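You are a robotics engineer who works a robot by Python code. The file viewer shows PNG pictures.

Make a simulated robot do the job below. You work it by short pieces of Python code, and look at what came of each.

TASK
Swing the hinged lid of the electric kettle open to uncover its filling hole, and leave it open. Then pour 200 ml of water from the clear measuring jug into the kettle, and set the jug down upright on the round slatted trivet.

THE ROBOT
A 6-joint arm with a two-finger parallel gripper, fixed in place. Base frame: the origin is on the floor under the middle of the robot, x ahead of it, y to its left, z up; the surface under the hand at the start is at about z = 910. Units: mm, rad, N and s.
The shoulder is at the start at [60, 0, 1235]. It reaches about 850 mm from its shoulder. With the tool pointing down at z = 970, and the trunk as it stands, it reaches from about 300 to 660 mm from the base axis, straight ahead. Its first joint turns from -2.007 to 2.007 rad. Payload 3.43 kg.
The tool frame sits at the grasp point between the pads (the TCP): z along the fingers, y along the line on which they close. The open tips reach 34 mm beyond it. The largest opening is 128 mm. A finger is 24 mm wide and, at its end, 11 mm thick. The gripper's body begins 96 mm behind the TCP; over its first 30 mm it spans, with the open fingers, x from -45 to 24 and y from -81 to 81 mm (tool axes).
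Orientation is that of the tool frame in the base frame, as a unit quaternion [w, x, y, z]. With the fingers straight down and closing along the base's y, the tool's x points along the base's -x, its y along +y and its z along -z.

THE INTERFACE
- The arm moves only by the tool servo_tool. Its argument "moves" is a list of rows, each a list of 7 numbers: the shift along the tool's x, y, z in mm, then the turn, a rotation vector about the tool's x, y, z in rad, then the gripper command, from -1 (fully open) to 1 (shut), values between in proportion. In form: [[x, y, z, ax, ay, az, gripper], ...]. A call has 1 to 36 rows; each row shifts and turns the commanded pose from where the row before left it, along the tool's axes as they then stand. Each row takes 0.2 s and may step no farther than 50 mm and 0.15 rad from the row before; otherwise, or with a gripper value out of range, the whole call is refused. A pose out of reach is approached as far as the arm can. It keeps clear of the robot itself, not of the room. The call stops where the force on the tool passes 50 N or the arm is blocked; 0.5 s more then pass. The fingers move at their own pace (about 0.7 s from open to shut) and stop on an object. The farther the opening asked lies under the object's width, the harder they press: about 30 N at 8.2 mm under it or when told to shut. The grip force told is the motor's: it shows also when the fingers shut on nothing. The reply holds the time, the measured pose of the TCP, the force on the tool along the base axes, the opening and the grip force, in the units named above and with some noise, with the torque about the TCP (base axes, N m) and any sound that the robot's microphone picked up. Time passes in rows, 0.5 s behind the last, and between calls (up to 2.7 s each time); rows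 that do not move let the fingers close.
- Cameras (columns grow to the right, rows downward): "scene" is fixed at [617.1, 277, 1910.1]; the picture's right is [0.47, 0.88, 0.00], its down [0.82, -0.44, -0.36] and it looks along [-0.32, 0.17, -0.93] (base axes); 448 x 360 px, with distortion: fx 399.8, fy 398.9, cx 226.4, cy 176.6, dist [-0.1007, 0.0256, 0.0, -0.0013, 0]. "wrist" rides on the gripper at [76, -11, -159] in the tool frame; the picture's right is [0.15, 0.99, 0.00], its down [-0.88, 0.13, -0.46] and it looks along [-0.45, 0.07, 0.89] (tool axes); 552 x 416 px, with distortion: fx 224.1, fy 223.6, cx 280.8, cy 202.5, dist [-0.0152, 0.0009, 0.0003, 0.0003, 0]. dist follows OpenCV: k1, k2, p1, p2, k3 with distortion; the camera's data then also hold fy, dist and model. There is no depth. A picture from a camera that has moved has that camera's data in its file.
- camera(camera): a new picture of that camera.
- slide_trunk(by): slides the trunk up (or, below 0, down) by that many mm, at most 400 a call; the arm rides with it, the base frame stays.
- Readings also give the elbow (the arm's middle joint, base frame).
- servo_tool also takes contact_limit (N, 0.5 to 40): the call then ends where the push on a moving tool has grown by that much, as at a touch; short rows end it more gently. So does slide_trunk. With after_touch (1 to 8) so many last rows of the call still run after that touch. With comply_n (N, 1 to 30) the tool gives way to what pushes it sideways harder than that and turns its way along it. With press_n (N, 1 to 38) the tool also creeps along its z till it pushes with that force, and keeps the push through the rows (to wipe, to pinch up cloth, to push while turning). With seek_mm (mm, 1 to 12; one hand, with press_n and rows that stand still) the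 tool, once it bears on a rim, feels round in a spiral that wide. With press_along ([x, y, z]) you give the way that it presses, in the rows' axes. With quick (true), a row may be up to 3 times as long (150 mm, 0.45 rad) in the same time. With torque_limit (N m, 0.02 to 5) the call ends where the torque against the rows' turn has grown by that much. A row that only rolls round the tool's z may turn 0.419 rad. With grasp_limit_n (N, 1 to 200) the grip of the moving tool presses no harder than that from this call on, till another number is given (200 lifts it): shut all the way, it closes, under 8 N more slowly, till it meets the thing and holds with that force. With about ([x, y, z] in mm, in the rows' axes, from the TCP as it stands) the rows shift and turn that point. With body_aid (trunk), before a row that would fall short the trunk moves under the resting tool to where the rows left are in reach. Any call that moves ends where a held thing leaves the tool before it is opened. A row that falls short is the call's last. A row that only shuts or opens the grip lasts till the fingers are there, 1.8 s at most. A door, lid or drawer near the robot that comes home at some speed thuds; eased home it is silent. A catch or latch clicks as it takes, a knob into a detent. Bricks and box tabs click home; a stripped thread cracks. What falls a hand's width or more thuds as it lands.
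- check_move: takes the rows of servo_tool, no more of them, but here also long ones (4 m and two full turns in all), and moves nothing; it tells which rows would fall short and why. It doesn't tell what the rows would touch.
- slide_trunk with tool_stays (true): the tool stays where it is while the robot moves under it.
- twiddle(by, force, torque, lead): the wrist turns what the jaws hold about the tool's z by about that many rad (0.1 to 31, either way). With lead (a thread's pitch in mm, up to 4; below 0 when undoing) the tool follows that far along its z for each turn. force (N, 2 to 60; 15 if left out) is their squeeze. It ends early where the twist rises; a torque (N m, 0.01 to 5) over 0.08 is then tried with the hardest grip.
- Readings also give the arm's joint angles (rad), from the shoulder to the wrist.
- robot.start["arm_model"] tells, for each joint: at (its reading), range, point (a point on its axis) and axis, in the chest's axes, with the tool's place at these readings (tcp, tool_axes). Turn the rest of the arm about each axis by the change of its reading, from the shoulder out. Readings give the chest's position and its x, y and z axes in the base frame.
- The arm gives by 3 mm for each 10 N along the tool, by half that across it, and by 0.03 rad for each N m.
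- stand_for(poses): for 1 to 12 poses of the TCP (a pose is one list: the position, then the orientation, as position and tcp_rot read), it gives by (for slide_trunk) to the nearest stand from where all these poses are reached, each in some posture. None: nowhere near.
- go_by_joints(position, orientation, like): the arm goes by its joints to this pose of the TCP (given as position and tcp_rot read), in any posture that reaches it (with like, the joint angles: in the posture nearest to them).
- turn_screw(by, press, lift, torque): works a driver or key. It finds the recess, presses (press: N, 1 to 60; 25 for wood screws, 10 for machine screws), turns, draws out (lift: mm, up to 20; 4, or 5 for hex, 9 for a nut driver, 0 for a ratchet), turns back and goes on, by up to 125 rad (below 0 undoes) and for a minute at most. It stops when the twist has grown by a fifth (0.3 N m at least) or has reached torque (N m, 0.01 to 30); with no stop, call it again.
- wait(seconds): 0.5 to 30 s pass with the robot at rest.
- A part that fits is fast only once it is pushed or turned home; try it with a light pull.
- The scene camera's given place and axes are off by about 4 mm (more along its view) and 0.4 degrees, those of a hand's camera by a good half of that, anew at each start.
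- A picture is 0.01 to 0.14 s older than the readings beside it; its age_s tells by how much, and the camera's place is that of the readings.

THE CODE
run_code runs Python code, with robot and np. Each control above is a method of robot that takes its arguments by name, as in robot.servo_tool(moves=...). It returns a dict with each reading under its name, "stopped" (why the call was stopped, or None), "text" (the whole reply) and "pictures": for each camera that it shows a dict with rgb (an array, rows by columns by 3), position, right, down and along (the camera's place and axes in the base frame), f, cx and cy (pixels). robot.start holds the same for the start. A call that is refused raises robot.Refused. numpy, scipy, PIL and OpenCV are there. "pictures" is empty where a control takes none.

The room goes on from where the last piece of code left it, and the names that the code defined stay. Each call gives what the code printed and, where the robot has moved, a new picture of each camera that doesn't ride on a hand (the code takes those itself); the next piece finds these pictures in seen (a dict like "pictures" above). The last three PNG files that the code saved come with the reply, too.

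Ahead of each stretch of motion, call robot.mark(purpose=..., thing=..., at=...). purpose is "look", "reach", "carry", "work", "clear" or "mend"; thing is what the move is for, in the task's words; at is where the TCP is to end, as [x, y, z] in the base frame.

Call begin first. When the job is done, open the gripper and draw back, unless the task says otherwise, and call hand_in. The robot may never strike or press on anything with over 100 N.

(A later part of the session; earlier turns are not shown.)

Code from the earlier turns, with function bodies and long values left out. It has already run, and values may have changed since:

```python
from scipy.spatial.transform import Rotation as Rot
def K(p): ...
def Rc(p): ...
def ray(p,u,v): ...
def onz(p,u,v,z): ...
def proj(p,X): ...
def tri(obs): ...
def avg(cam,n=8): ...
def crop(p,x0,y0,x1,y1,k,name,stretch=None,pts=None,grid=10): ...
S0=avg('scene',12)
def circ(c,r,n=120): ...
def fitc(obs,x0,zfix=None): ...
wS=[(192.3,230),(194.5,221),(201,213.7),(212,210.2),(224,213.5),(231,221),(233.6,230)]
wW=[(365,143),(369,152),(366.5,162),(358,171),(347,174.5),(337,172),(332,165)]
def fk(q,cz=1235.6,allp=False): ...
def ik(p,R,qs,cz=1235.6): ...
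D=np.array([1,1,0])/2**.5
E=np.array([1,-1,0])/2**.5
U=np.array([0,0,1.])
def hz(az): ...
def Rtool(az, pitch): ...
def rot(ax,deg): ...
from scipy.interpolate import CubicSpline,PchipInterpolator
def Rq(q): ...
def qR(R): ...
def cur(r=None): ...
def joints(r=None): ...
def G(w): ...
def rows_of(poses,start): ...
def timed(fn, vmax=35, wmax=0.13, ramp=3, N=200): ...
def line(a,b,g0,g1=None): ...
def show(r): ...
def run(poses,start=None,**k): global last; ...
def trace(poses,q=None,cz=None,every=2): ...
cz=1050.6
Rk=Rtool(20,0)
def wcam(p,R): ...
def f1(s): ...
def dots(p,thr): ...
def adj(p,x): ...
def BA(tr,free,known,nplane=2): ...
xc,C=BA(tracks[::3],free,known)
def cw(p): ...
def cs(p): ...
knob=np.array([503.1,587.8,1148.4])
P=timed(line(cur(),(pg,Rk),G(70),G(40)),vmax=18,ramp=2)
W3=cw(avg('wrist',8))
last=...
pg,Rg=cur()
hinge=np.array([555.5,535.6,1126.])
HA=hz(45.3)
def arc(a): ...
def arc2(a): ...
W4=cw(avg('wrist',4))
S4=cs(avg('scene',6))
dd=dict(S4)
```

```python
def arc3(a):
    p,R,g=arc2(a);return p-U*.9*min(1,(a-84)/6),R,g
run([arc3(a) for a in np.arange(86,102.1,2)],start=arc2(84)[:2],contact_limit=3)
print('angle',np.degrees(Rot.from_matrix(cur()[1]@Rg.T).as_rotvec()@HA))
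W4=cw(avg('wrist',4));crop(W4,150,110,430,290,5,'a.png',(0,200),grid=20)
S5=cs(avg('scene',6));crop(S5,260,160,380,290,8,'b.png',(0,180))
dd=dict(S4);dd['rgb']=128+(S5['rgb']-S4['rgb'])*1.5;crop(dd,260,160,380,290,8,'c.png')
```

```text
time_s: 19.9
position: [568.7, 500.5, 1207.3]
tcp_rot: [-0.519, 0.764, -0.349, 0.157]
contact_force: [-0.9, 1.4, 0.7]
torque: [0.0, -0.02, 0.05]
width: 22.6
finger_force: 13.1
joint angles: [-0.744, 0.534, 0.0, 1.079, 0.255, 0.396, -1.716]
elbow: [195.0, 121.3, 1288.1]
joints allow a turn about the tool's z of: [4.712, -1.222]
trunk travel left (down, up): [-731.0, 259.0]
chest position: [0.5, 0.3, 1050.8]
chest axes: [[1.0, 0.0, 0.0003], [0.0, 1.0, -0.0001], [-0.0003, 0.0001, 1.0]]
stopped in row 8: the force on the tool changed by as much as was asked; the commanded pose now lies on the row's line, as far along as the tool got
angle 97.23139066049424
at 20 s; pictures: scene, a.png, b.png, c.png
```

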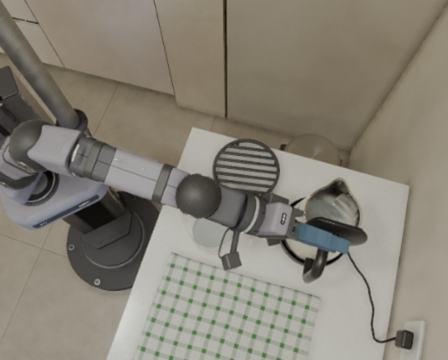

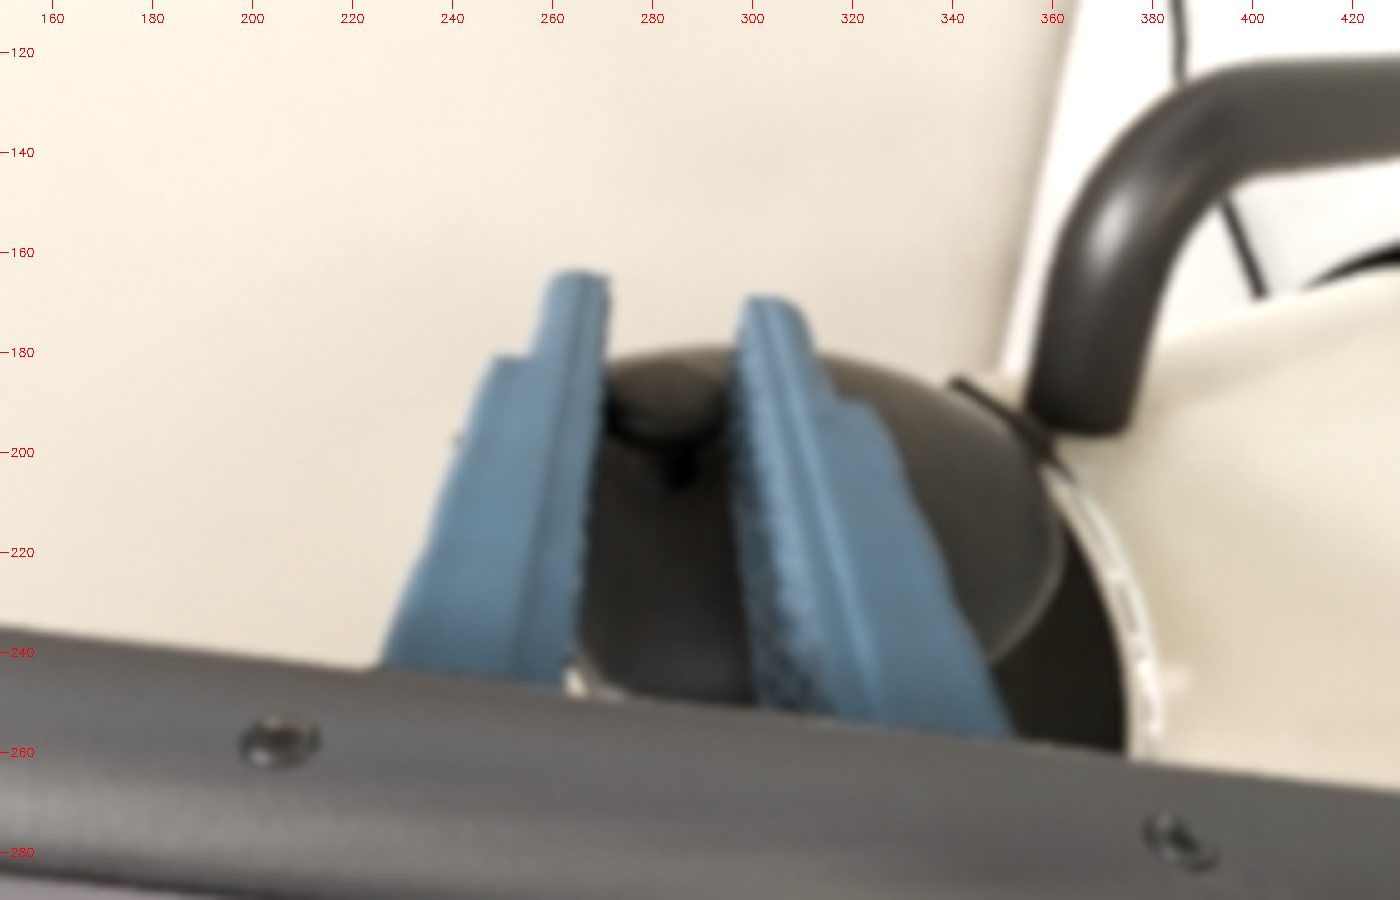

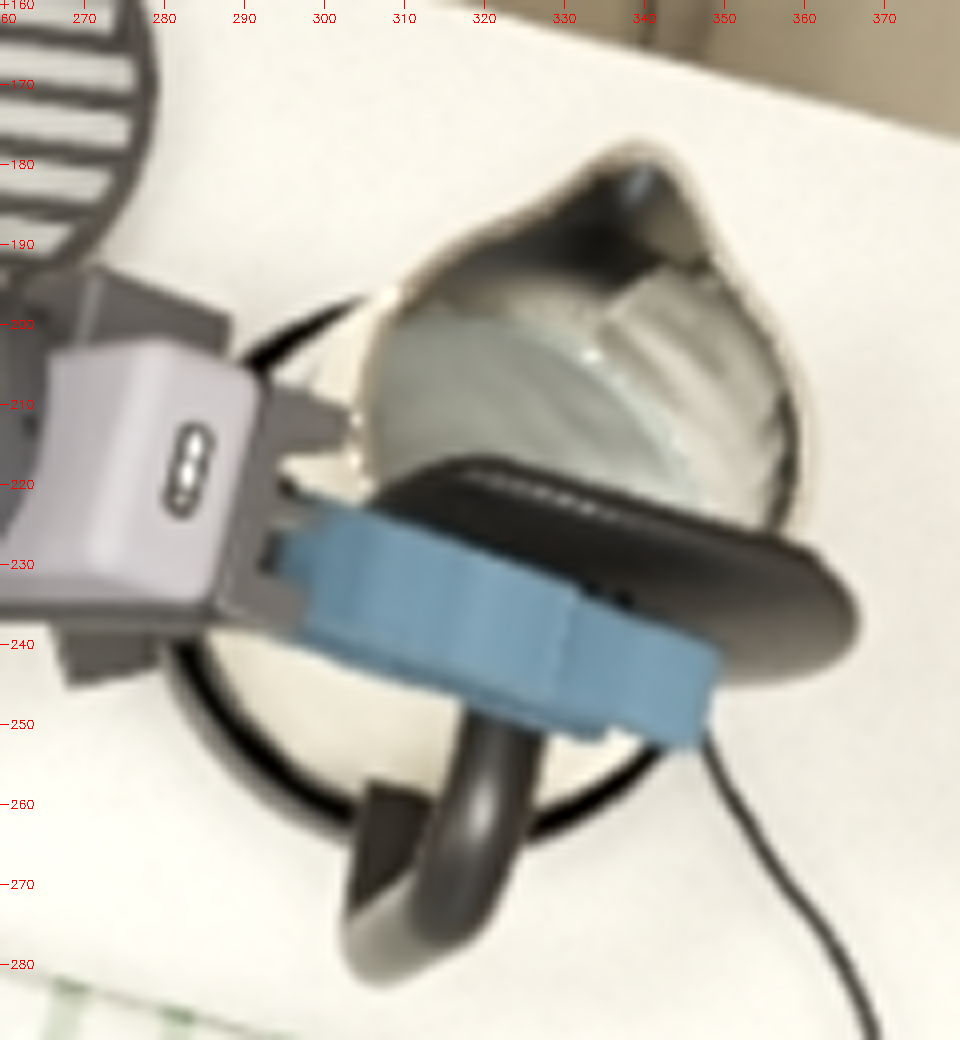

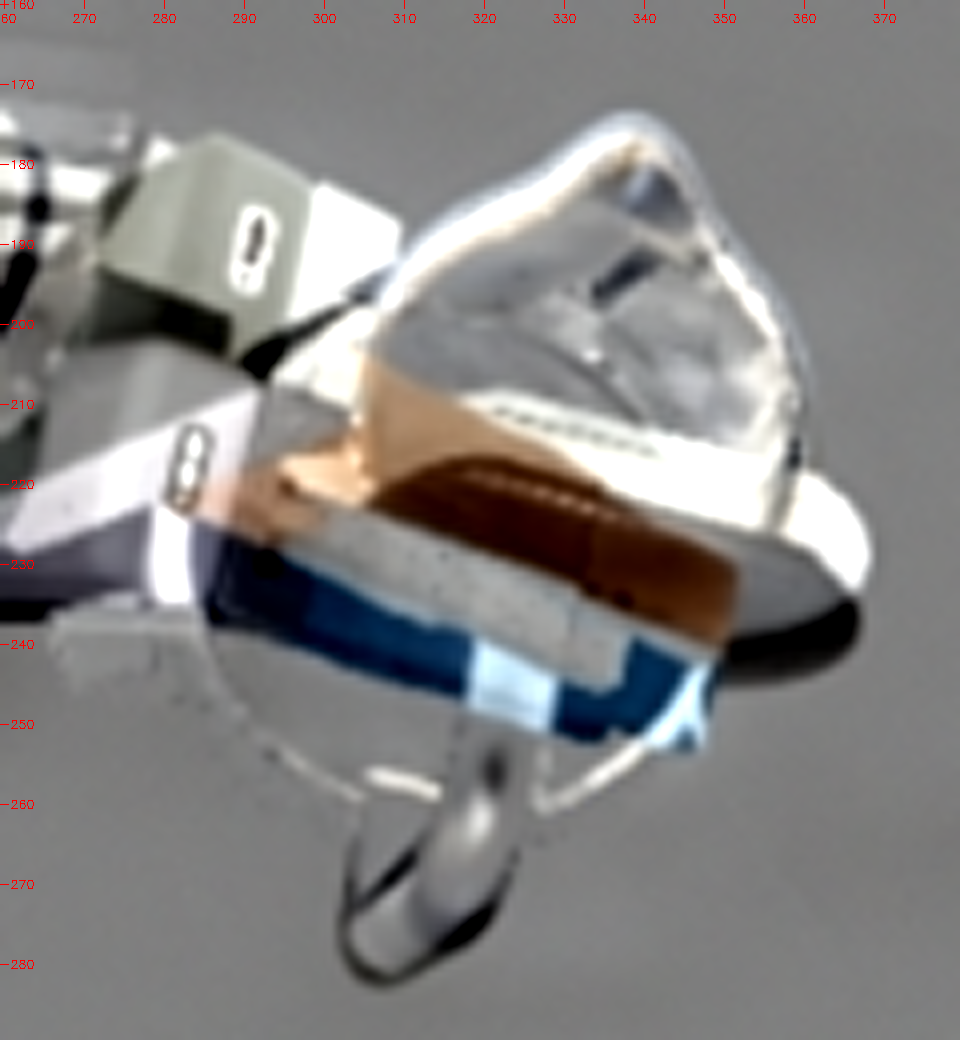

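```python
def arc4(a):
    p,R,g=arc2(a);return p-U*1.5,R,g
robot.mark(purpose='mend',thing='lid of the electric kettle',at=arc4(84.5)[0].round().tolist())
pa,Ra=cur();off=pa-arc4(97.2)[0];print(off)
P=[(arc4(a)[0]+off*(a-84.5)/12.7,arc4(a)[1],1) for a in (96,94,91.5,89,87,85.5,84.5)]
run(P)
W4=cw(avg('wrist',4));crop(W4,150,110,430,290,5,'a.png',(0,200),grid=20)
S5=cs(avg('scene',6));crop(S5,260,160,380,290,8,'b.png',(0,180))
dd=dict(S4);dd['rgb']=128+(S5['rgb']-S4['rgb'])*1.5;crop(dd,260,160,380,290,8,'c.png')
```

```text
[0.47 1.13 4.11]
time_s: 21.6
position: [554.5, 510.7, 1209.7]
tcp_rot: [-0.483, 0.787, -0.301, 0.236]
contact_force: [2.7, 2.0, 3.9]
torque: [0.06, 0.0, -0.08]
width: 22.9
finger_force: 14.6
joint angles: [-0.826, 0.531, 0.0, 1.07, -0.168, 0.41, -1.475]
elbow: [180.2, 128.9, 1289.1]
joints allow a turn about the tool's z of: [4.538, -1.571]
chest position: [0.8, 0.2, 1050.9]
at 22 s; pictures: scene, a.png, b.png, c.png
```

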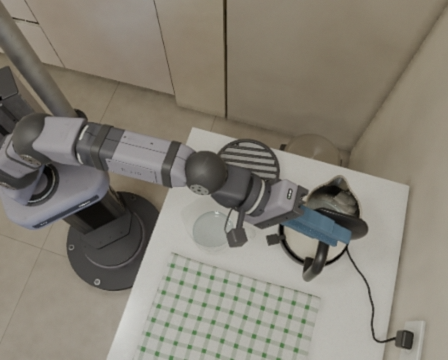

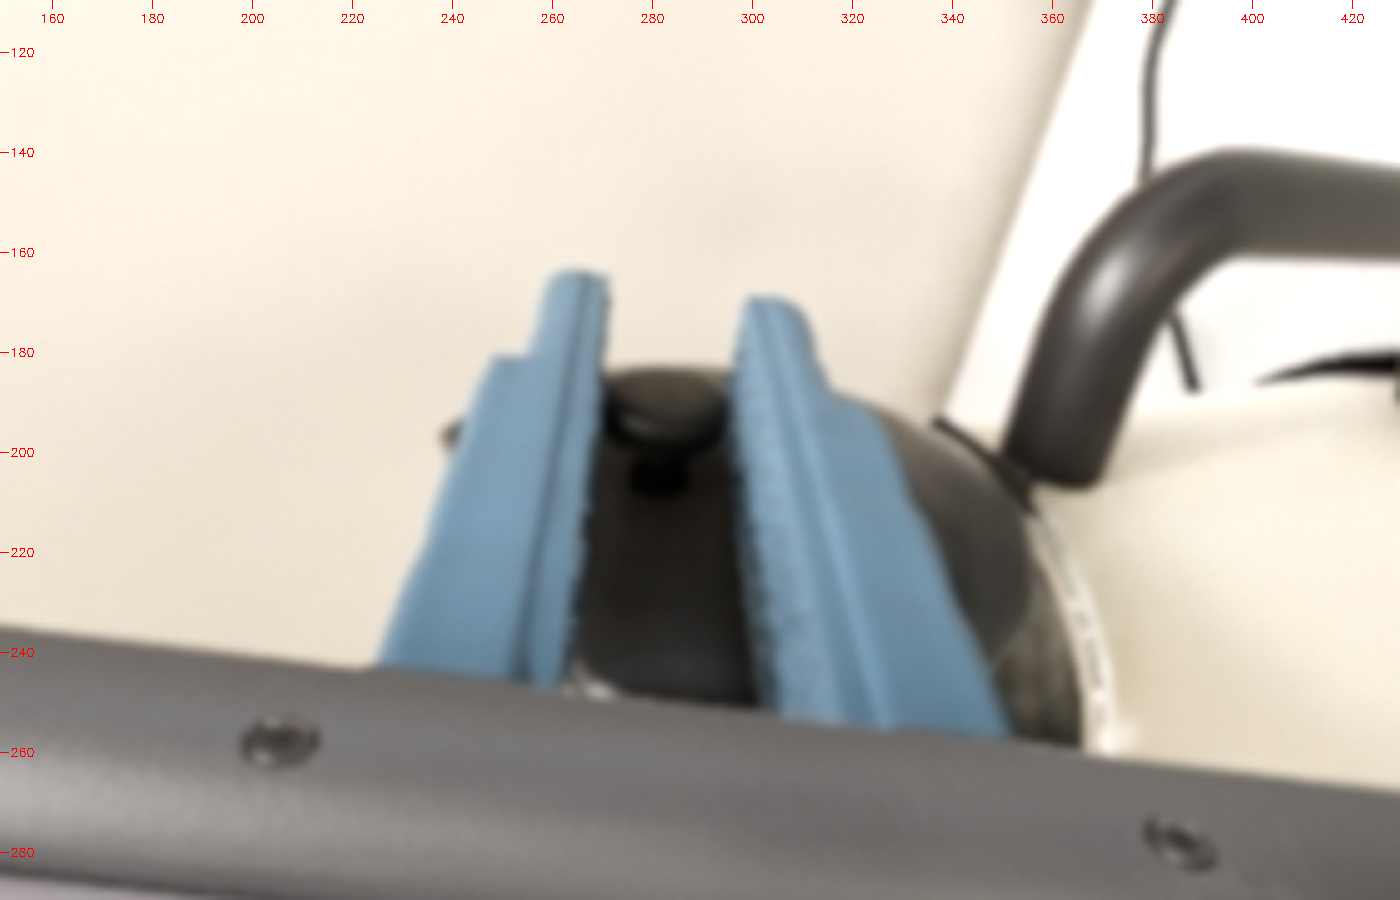

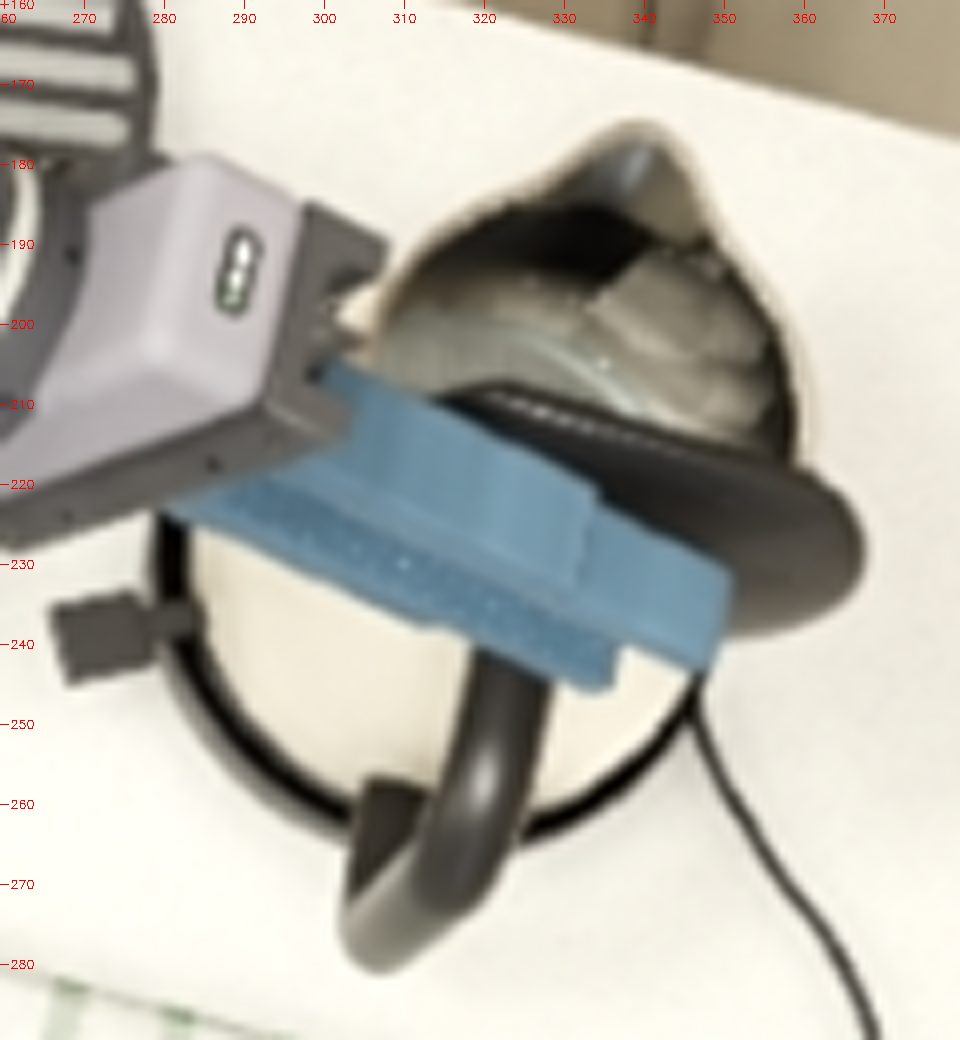

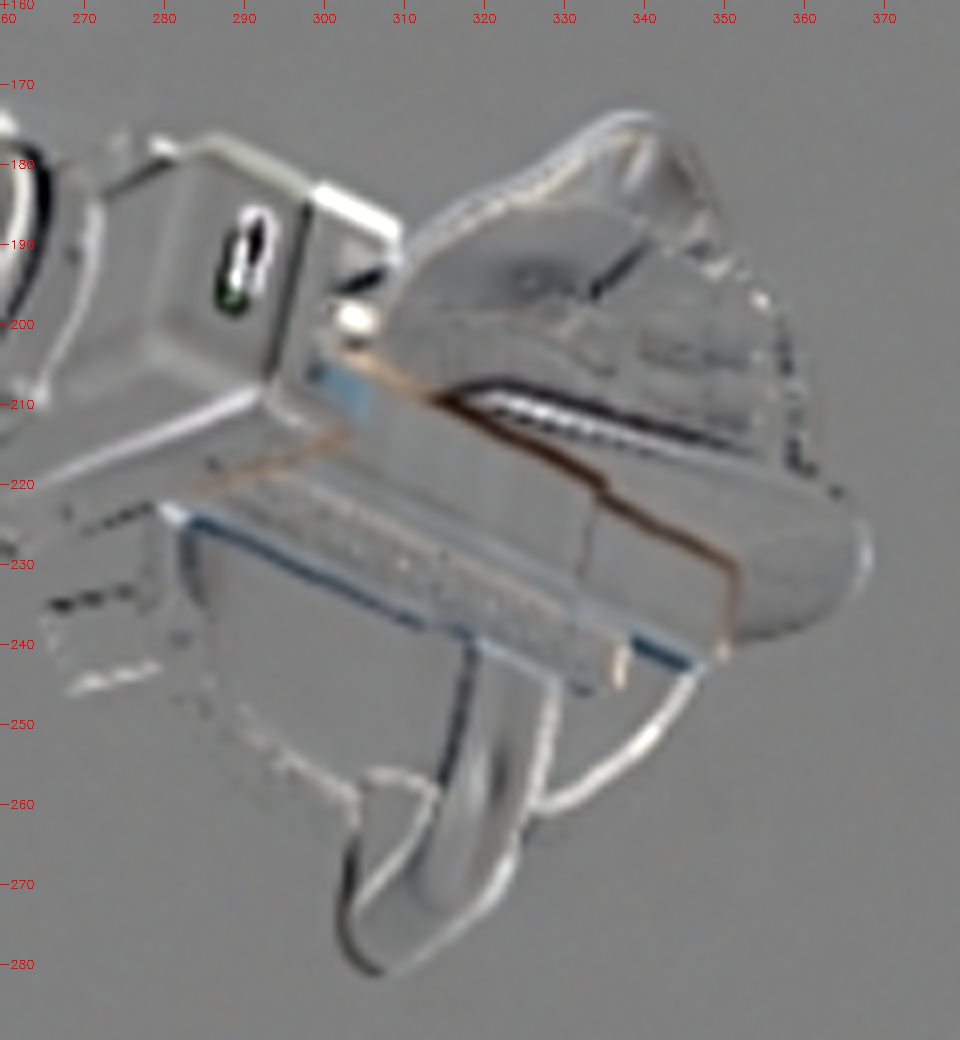

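```python
pa,Ra=cur()
def a5(a,g): Q=rot(HA,a);return hinge+Q@(pa-hinge)+(D*.5+U*.5)*a/3,Q@Ra,g
robot.mark(purpose='clear',thing='lid of the electric kettle',at=a5(3,1)[0].round().tolist())
run([a5(1.5,1),a5(3,1),a5(3,1),a5(3,G(50))])
W4=cw(avg('wrist',4));crop(W4,150,110,430,290,5,'a.png',(0,200),grid=20)
S5=cs(avg('scene',6));crop(S5,260,160,380,290,8,'b.png',(0,180))
```

```text
time_s: 23.1
position: [558.2, 508.5, 1205.4]
tcp_rot: [-0.49, 0.784, -0.312, 0.218]
contact_force: [1.4, -0.3, 0.4]
mean force: [-0.01, 0.8, 1.76]
torque: [0.02, 0.01, 0.01]
width: 50.2
finger_force: 0.1
joint angles: [-0.808, 0.531, 0.0, 1.079, -0.08, 0.401, -1.522]
elbow: [185.2, 130.5, 1290.7]
joints allow a turn about the tool's z of: [4.538, -1.396]
chest position: [0.6, 0.2, 1050.8]
at 23 s; pictures: scene, a.png, b.png
```

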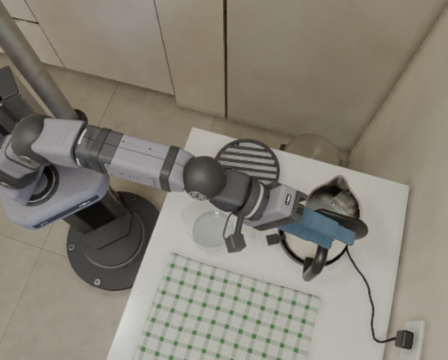

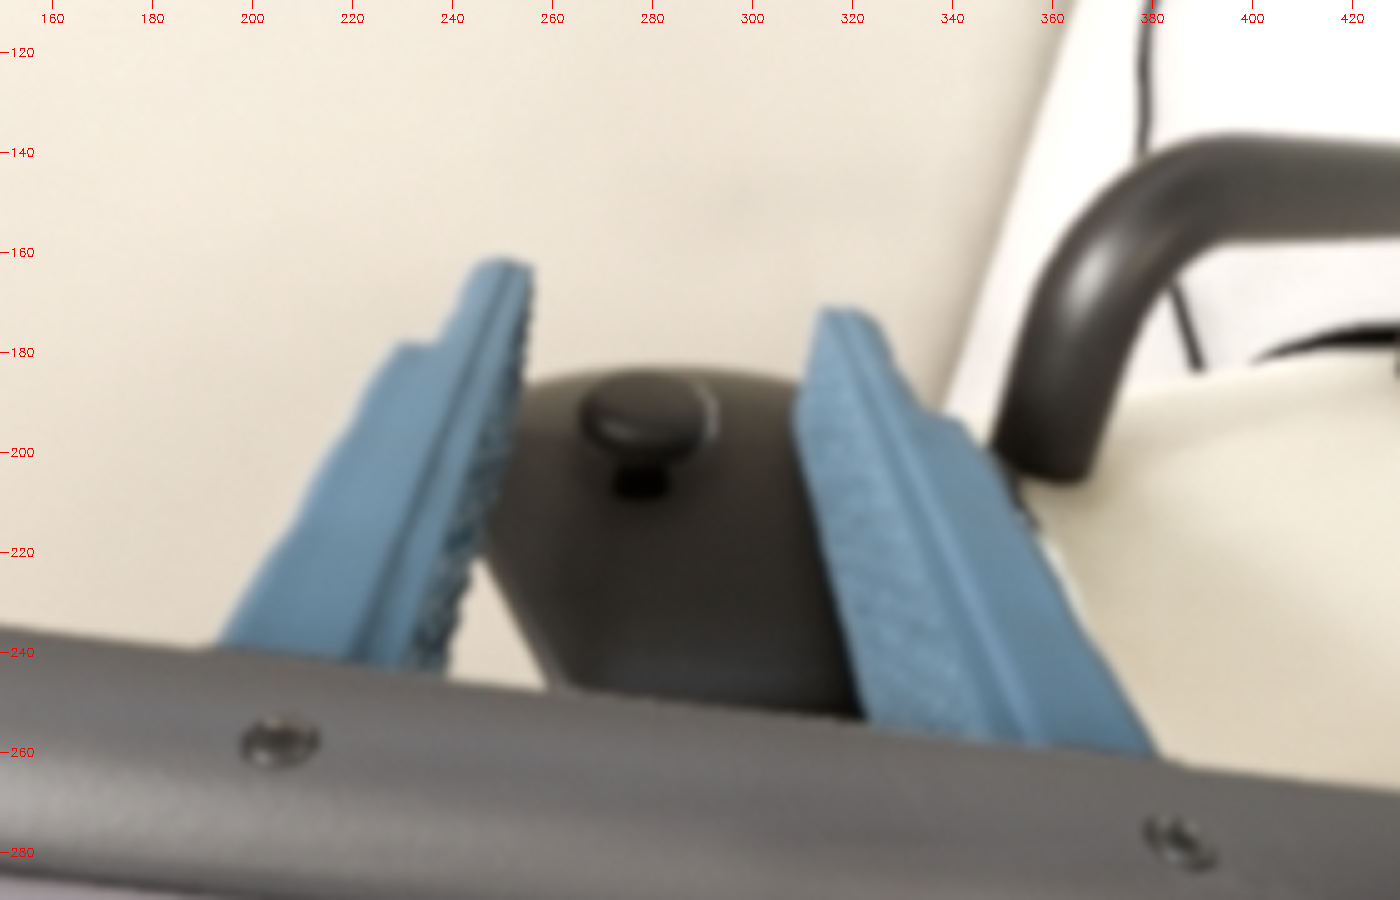

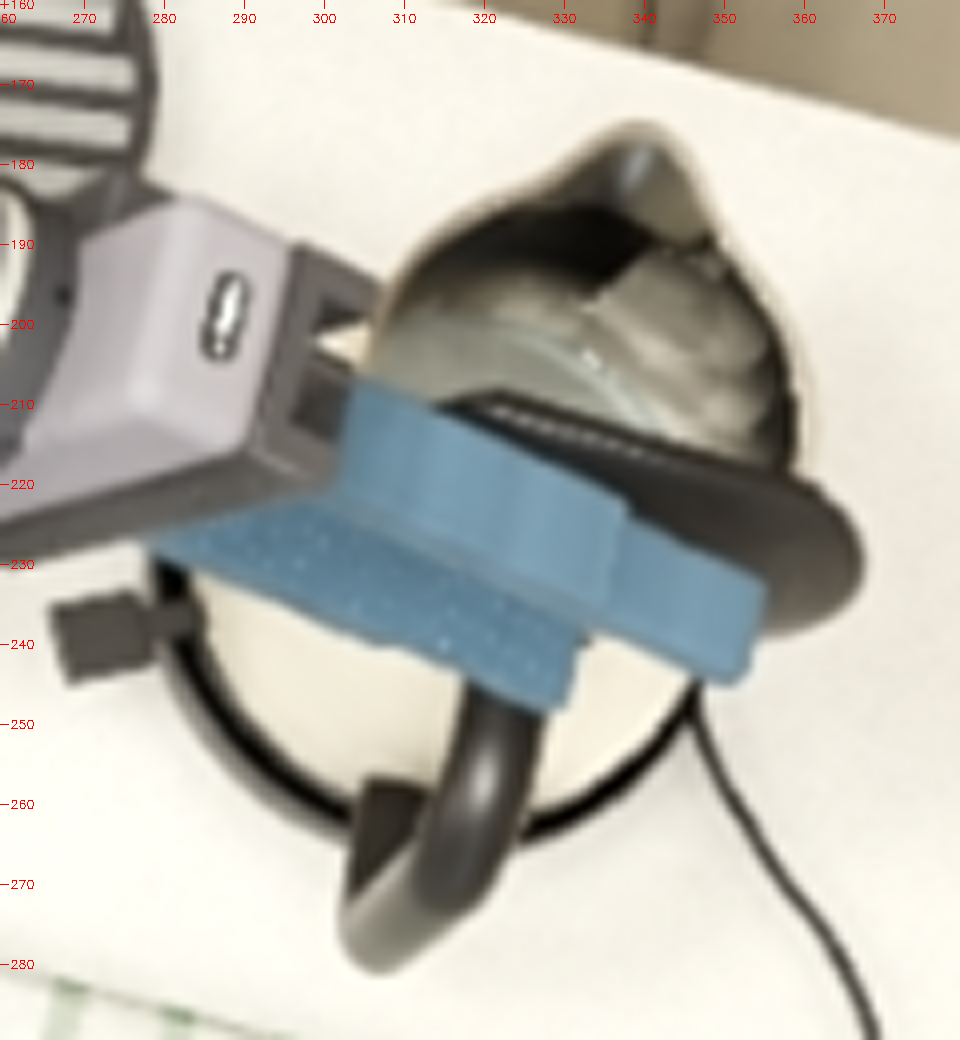

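```python
for n,u,v,z in [('spoutj',180.3,213,1054),('jh',255,234,1030),('jh0a',238,223.5,1040),('jh1a',252,228.5,1040),('jh0b',236,233,1040),('jh1b',250,238,1040),('low',248,241,970),('low2',249,245,960)]:
    X=onz(C['S0'],u,v,z)-[396.6,353.5,0];print(n,X@D,X@E)
JC=np.array([396.6,353.5,0]);KC=np.array([511.5,577.5,0]);TC=np.array([282.2,510.6,0])
def box(x,y,z,st=8):
    g=np.meshgrid(*[np.linspace(a,b,max(2,int(abs(b-a)/st)+1)) for a,b in(x,y,z)]);return np.stack([a.ravel() for a in g],1)
def hand(w):
    P=[box((-45,24),(-81,81),(-96,-160),12),box((50,100),(-35,15),(-145,-185),12),box((-35,35),(-35,35),(-160,-290),15)]
    for s in(-1,1):P+=[box((-12,12),(s*w/2,s*(w/2+11)),(34,-8)),box((-14,14),(s*w/2,s*(w/2+18)),(-8,-96))]
    return np.vstack(P)
def cyl(X,c,r0,r1,z0,z1):
    r=np.linalg.norm(X[:,:2]-c[:2],axis=1)-np.interp(X[:,2],[z0,z1],[r0,r1]);h=X[:,2]-z1
    return np.where((r>0)&(h>0),np.hypot(r,h),np.maximum(r,h))
from scipy.spatial import cKDTree
lid=np.array([[a,b,0] for a in np.arange(-59,60,4) for b in np.arange(-45,60,4) if a*a+b*b<59.5**2],float)
lidp=np.array([KC+D*a+E*b+U*(1126+10*(1-(a*a+b*b)/59.5**2)) for a,b,_ in lid]);lidp=hinge+(lidp-hinge)@rot(HA,84).T
kh=np.array([KC+E*e+D*d+U*z for e in np.arange(60,136,8) for d in(-11,11) for z in np.arange(960,1122,8)])
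ksp=np.array([KC-E*e+D*d*(82-e)*1.1+U*z for e in np.arange(50,83,4) for d in(-1,-.5,0,.5,1) for z in (1123,1123-(82-e))])
KT=cKDTree(np.vstack([lidp,kh,ksp]))
def clear(p,R,g,extra=None,jug=True):
    H=hand((1-g)*64)
    if extra is not None:H=np.vstack([H,extra])
    X=p+H@R.T
    o=dict(kettle=cyl(X,KC,82,59,930,1123).min(),lid=KT.query(X)[0].min(),triv=cyl(X,TC,91,91,910,927).min(),table=X[:,2].min()-910)
    if jug:o['jug']=cyl(X,JC,51,59.5,910,1055).min()
    return {k:round(float(v)) for k,v in o.items()}
pa,Ra=cur();qa=joints()
pb=pa-Ra[:,2]*95+Ra[:,0]*8;qb,_=ik(pb,Ra,qa,cz)
Rj=Rtool(-22,8);pj=JC+U*990-Rj[:,2]*130
qj,e=ik(pj,Rj,[-1.5,1,1.3,-1.3,1.8,-.8],cz);print(qa,qb,qj,e)
def sm(x): x=np.clip(x,0,1);return x*x*(3-2*x)
def f2(s):
    u=np.clip((s-.12)/.88,0,1);u=u*u/(2*.15*(1-.075)) if u<.15 else (u-.075)/(1-.075)
    p,R=fk(qb+(qj-qb)*u,cz);p=.5*p+.5*(pb+(pj-pb)*u)+np.array([-15,15,45])*np.sin(np.pi*u)
    k=max(0,1-s/.25)**2
    return p+(pa-pb)*k,R,G(50)+(-1-G(50))*sm((s-.2)/.5)
P2=timed(f2,vmax=30,wmax=.14);trace(P2,every=3)
for i,x in enumerate(P2):print(i,x[0].round(),clear(*x))
print(robot.check_move(moves=rows_of(P2,cur()))['text'])
```

```text
spoutj -69.78542177718836 5.791124779114759
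jh 101.19119255357352 -2.1566622392447323
jh0a 58.50183248518171 -11.867926076705547
jh1a 91.46919269424015 -9.84225364883446
jh0b 60.354350312515415 10.183592186775192
jh1b 93.0461943144876 12.107251027237206
low 89.8446072605513 4.448894440143513
low2 94.67561523753754 10.916195181376562
[-0.81  0.53  1.08 -0.08  0.4  -1.52] [-0.79  0.2   1.42 -0.05  0.38 -1.56] [-1.6   0.85  1.45 -1.19  1.77 -0.77] 1.8630714256571173e-13
0 [ 554.  504. 1208.] [-0.81  0.51  1.11 -0.08  0.39 -1.53] 0.0 dq 0.03 wrist [ 392.  345. 1315.]
3 [ 511.  455. 1238.] [-0.8   0.26  1.37 -0.06  0.39 -1.55] 0.0 dq 0.1 wrist [ 349.  296. 1346.]
6 [ 445.  459. 1187.] [-0.93  0.31  1.24 -0.2   0.84 -1.49] 0.0 dq 0.16 wrist [ 313.  342. 1366.]
9 [ 387.  451. 1130.] [-1.12  0.45  1.09 -0.42  1.25 -1.41] 0.0 dq 0.12 wrist [ 263.  417. 1346.]
12 [ 343.  430. 1081.] [-1.3   0.58  1.13 -0.69  1.5  -1.29] 0.0 dq 0.1 wrist [ 191.  479. 1275.]
15 [ 309.  410. 1040.] [-1.47  0.7   1.31 -0.97  1.64 -1.05] 0.0 dq 0.09 wrist [ 110.  505. 1160.]
18 [ 280.  402. 1011.] [-1.59  0.84  1.44 -1.17  1.76 -0.79] 0.0 dq 0.06 wrist [  52.  497. 1053.]
19 [ 277.  402. 1008.] [-1.6   0.85  1.45 -1.19  1.77 -0.77] 0.0 dq 0.03 wrist [  47.  495. 1043.]
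0 [ 554.  504. 1208.] {'kettle': 40, 'lid': 7, 'triv': 259, 'table': 251, 'jug': 126}
1 [ 545.  492. 1215.] {'kettle': 48, 'lid': 9, 'triv': 264, 'table': 258, 'jug': 129}
2 [ 529.  474. 1227.] {'kettle': 63, 'lid': 15, 'triv': 274, 'table': 269, 'jug': 138}
3 [ 511.  455. 1238.] {'kettle': 81, 'lid': 25, 'triv': 286, 'table': 280, 'jug': 149}
4 [ 486.  451. 1227.] {'kettle': 79, 'lid': 22, 'triv': 278, 'table': 268, 'jug': 146}
5 [ 466.  456. 1207.] {'kettle': 72, 'lid': 16, 'triv': 247, 'table': 245, 'jug': 120}
6 [ 445.  459. 1187.] {'kettle': 67, 'lid': 20, 'triv': 217, 'table': 221, 'jug': 91}
7 [ 425.  459. 1167.] {'kettle': 52, 'lid': 39, 'triv': 191, 'table': 199, 'jug': 63}
8 [ 405.  456. 1148.] {'kettle': 44, 'lid': 61, 'triv': 169, 'table': 180, 'jug': 39}
9 [ 387.  451. 1130.] {'kettle': 47, 'lid': 80, 'triv': 152, 'table': 164, 'jug': 19}
10 [ 371.  445. 1113.] {'kettle': 56, 'lid': 89, 'triv': 141, 'table': 150, 'jug': 5}
11 [ 356.  437. 1097.] {'kettle': 66, 'lid': 101, 'triv': 133, 'table': 139, 'jug': -1}
12 [ 343.  430. 1081.] {'kettle': 77, 'lid': 113, 'triv': 127, 'table': 130, 'jug': -1}
13 [ 331.  422. 1067.] {'kettle': 89, 'lid': 125, 'triv': 110, 'table': 121, 'jug': 4}
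14 [ 320.  416. 1053.] {'kettle': 100, 'lid': 139, 'triv': 96, 'table': 113, 'jug': 15}
15 [ 309.  410. 1040.] {'kettle': 110, 'lid': 154, 'triv': 85, 'table': 102, 'jug': 25}
16 [ 298.  406. 1027.] {'kettle': 120, 'lid': 169, 'triv': 75, 'table': 92, 'jug': 36}
17 [ 287.  403. 1017.] {'kettle': 129, 'lid': 180, 'triv': 68, 'table': 85, 'jug': 47}
18 [ 280.  402. 1011.] {'kettle': 135, 'lid': 186, 'triv': 55, 'table': 72, 'jug': 53}
19 [ 277.  402. 1008.] {'kettle': 138, 'lid': 188, 'triv': 50, 'table': 67, 'jug': 56}
every row is in reach
at 23 s; pictures: scene
```

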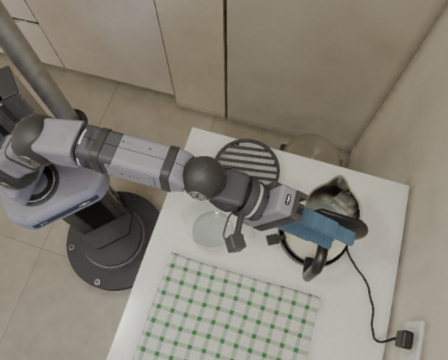

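```python
def spl(pts):
    pts=np.array(pts,float);t=np.r_[0,np.cumsum(np.linalg.norm(np.diff(pts,axis=0),axis=1))];t/=t[-1];return CubicSpline(t,pts,bc_type='natural'),t
sp,tt=spl([pa,pa+(pb-pa)*.5,pb-U*3,[410,422,1222],[322,420,1145],[285,408,1065],pj]);print(tt)
def f2(s):
    u=np.clip((s-.15)/.85,0,1);u=u*u/(2*.15*(1-.075)) if u<.15 else (u-.075)/(1-.075)
    R=fk(qb+(qj-qb)*u,cz)[1]
    return sp(s),R,G(50)+(-1-G(50))*sm((s-.2)/.5)
P2=timed(f2,vmax=32,wmax=.14);trace(P2,every=3)
cl=[clear(*x) for x in P2];print([min(c.values()) for c in cl])
c=robot.check_move(moves=rows_of(P2,cur()))['text'];print(c)
if c.startswith('every') and min(min(c.values()) for c in cl[3:])>18:
    robot.mark(purpose='reach',thing='clear measuring jug',at=pj.round().tolist())
    run(P2,grasp_limit_n=200)
    W5r=avg('wrist',16);W5=cw(W5r);crop(W5,0,0,552,416,3,'a.png',grid=50);crop(W5,190,90,360,250,8,'b.png',(120,230))
    S6=cs(avg('scene',12));crop(S6,260,160,380,290,8,'c.png',(0,190))
```

```text
[0.   0.1  0.21 0.42 0.68 0.87 1.  ]
0 [ 554.  504. 1208.] [-0.81  0.5   1.11 -0.08  0.39 -1.53] 0.0 dq 0.03 wrist [ 391.  345. 1315.]
3 [ 510.  450. 1240.] [-0.79  0.24  1.38 -0.04  0.4  -1.57] 0.0 dq 0.1 wrist [ 348.  291. 1349.]
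6 [ 438.  423. 1234.] [-0.9   0.22  1.2  -0.15  0.96 -1.57] 0.0 dq 0.19 wrist [ 306.  307. 1413.]
9 [ 369.  422. 1195.] [-1.13  0.37  1.   -0.4   1.42 -1.48] 0.0 dq 0.13 wrist [ 245.  388. 1411.]
12 [ 318.  419. 1139.] [-1.35  0.52  1.03 -0.69  1.65 -1.35] 0.0 dq 0.1 wrist [ 165.  469. 1332.]
15 [ 286.  409. 1071.] [-1.52  0.65  1.28 -0.96  1.71 -1.09] 0.0 dq 0.1 wrist [  87.  503. 1191.]
18 [ 278.  402. 1013.] [-1.59  0.83  1.44 -1.17  1.77 -0.8 ] 0.0 dq 0.07 wrist [  49.  497. 1056.]
19 [ 277.  402. 1008.] [-1.6   0.85  1.45 -1.19  1.77 -0.77] 0.0 dq 0.03 wrist [  47.  495. 1043.]
[6, 8, 16, 30, 46, 54, 61, 67, 78, 83, 71, 62, 55, 51, 49, 48, 51, 54, 55, 50]
every row is in reach
time_s: 27.4
position: [276.8, 401.4, 1008.2]
tcp_rot: [0.127, 0.741, -0.142, 0.644]
contact_force: [-0.5, -0.1, 0.3]
torque: [-0.01, 0.0, 0.01]
width: 127.9
finger_force: 0.1
joint angles: [-1.6, 0.848, 0.0, 1.457, -1.185, 1.775, -0.771]
elbow: [52.4, 246.9, 1223.9]
joints allow a turn about the tool's z of: [3.665, -2.094]
chest position: [0.7, 0.4, 1050.9]
at 27 s; pictures: scene, a.png, b.png, c.png
```

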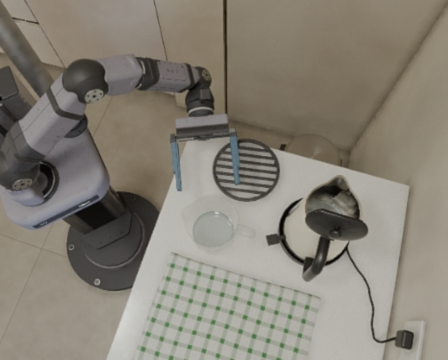

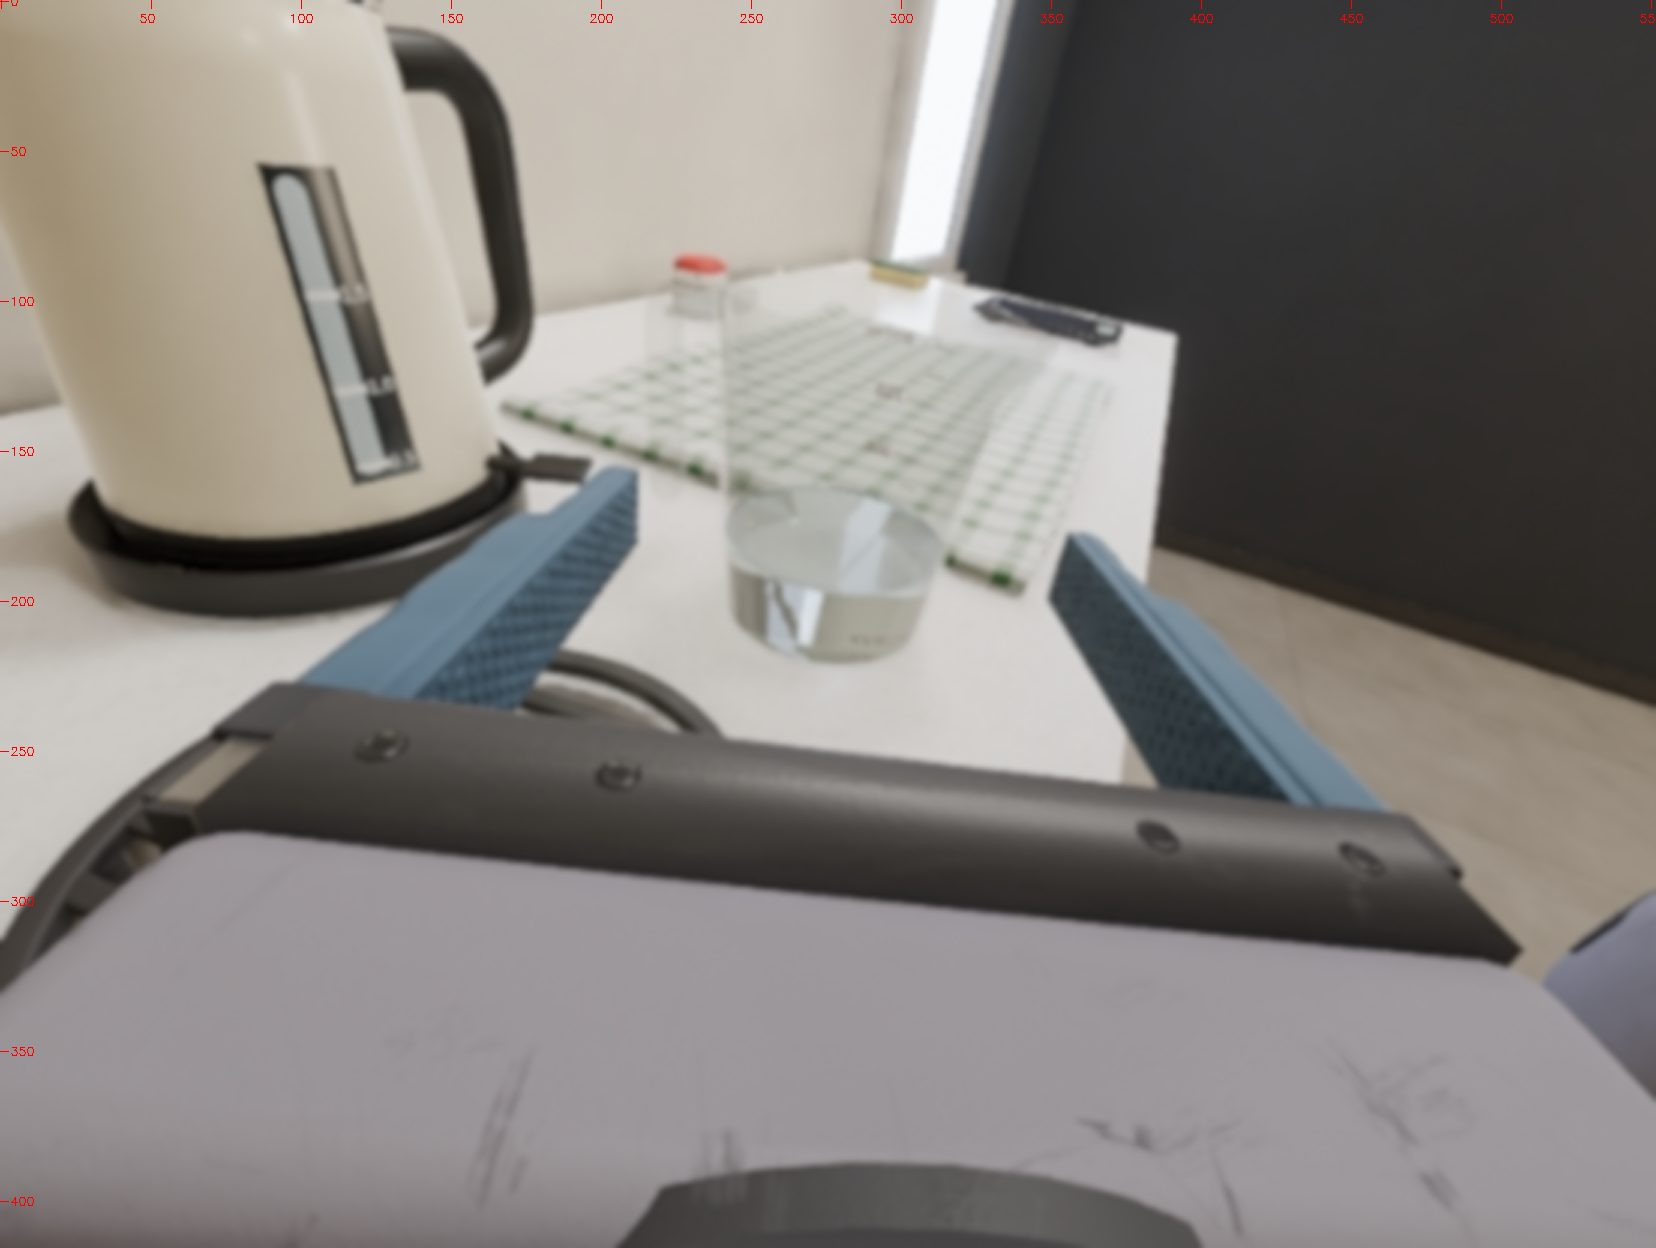

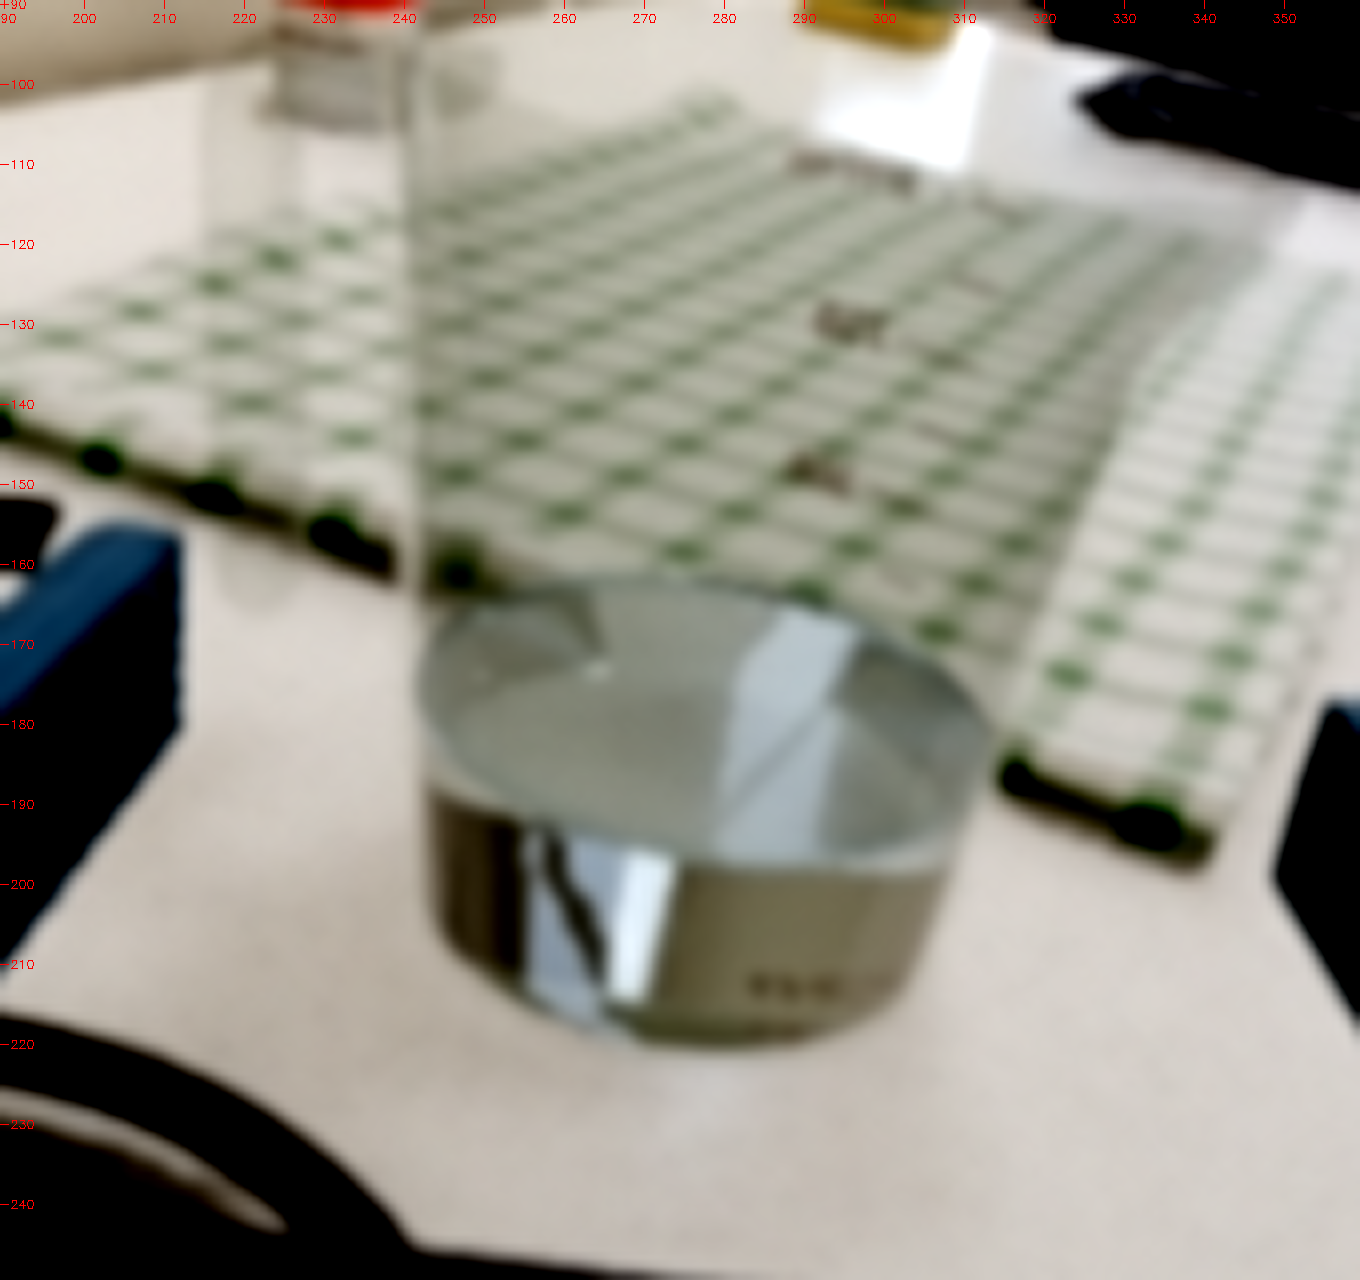

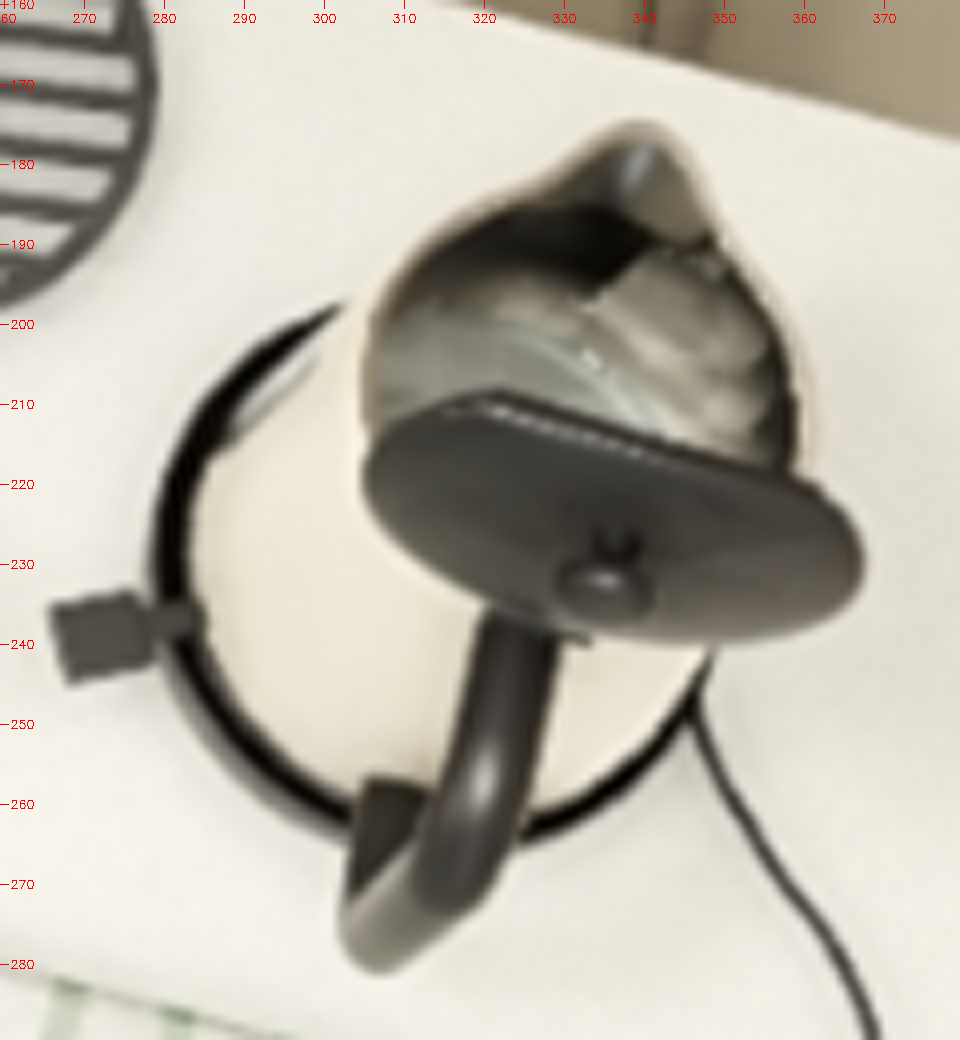

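```python
W5r=avg('wrist',40);W5=cw(W5r)
crop(W5,200,70,290,180,12,'a.png',(160,225))
w5=[(241.5,175),(246,167),(255,163),(272,161),(290,163.3),(303,169.5),(313.5,180),(296,197),(280,196),(264,192),(250,186)]
print('water',fitc([(C['S0'],wS),(C['W0'],wW),(W5,w5),(C['W1'],[(404,177),(401.5,187),(394,197),(380,157.5),(366,161),(356,169)])],[397,354,950,50]))
b5=[(243.3,204),(250,212),(262,218.5),(277,221),(290,220),(301,215)]
print('base',fitc([(W5,b5)],[397,354,910,45],912))
def onplane(p,u,v,P0,n): d=ray(p,u,v);o=p['position'];return o+d*((P0-o)@n)/(d@n)
for n,u,v,e in [('out',214.5,110,-11),('in',227.5,110,11),('out',216,145,-11),('in',227.5,145,11),('end',222,166.3,0),('wallL',239.5,110,0),('spout',353,115,0)]:
    X=onplane(W5,u,v,JC+E*e,E)-JC;print(n,round(X@D,1),round(X[2],1))
pts=np.vstack([circ([*JC[:2],1054],59.3),circ([*JC[:2],910],47.5),circ([*JC[:2],952],50)])
crop(W5,200,70,370,235,8,'b.png',(130,230),proj(W5,pts))
```

```text
water (array([396.03, 352.33, 955.55,  49.99]), array([-1.77, -0.94, -0.12,  0.33,  0.77,  1.27,  2.22, -0.64,  0.24, -0.96, -1.39, -0.38,  0.97, -0.69,  1.43,  0.28, -1.06, -0.77,  1.59, -0.65,
       -0.25,  0.97, -1.48, -2.31,  0.04,  0.93, -0.16, -1.31,  0.51,  1.64,  1.68]))
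base (array([399.78, 351.82, 912.  ,  47.92]), array([-0.07, -0.07,  0.42, -0.29, -0.13,  0.14]))
out 97.2 1023.9
in 92.6 1021.7
out 95.6 976.7
in 91.6 971.6
end 93.4 939.8
wallL 66.7 1029.2
spout -72.0 1056.1
at 27 s; pictures: a.png, b.png
```

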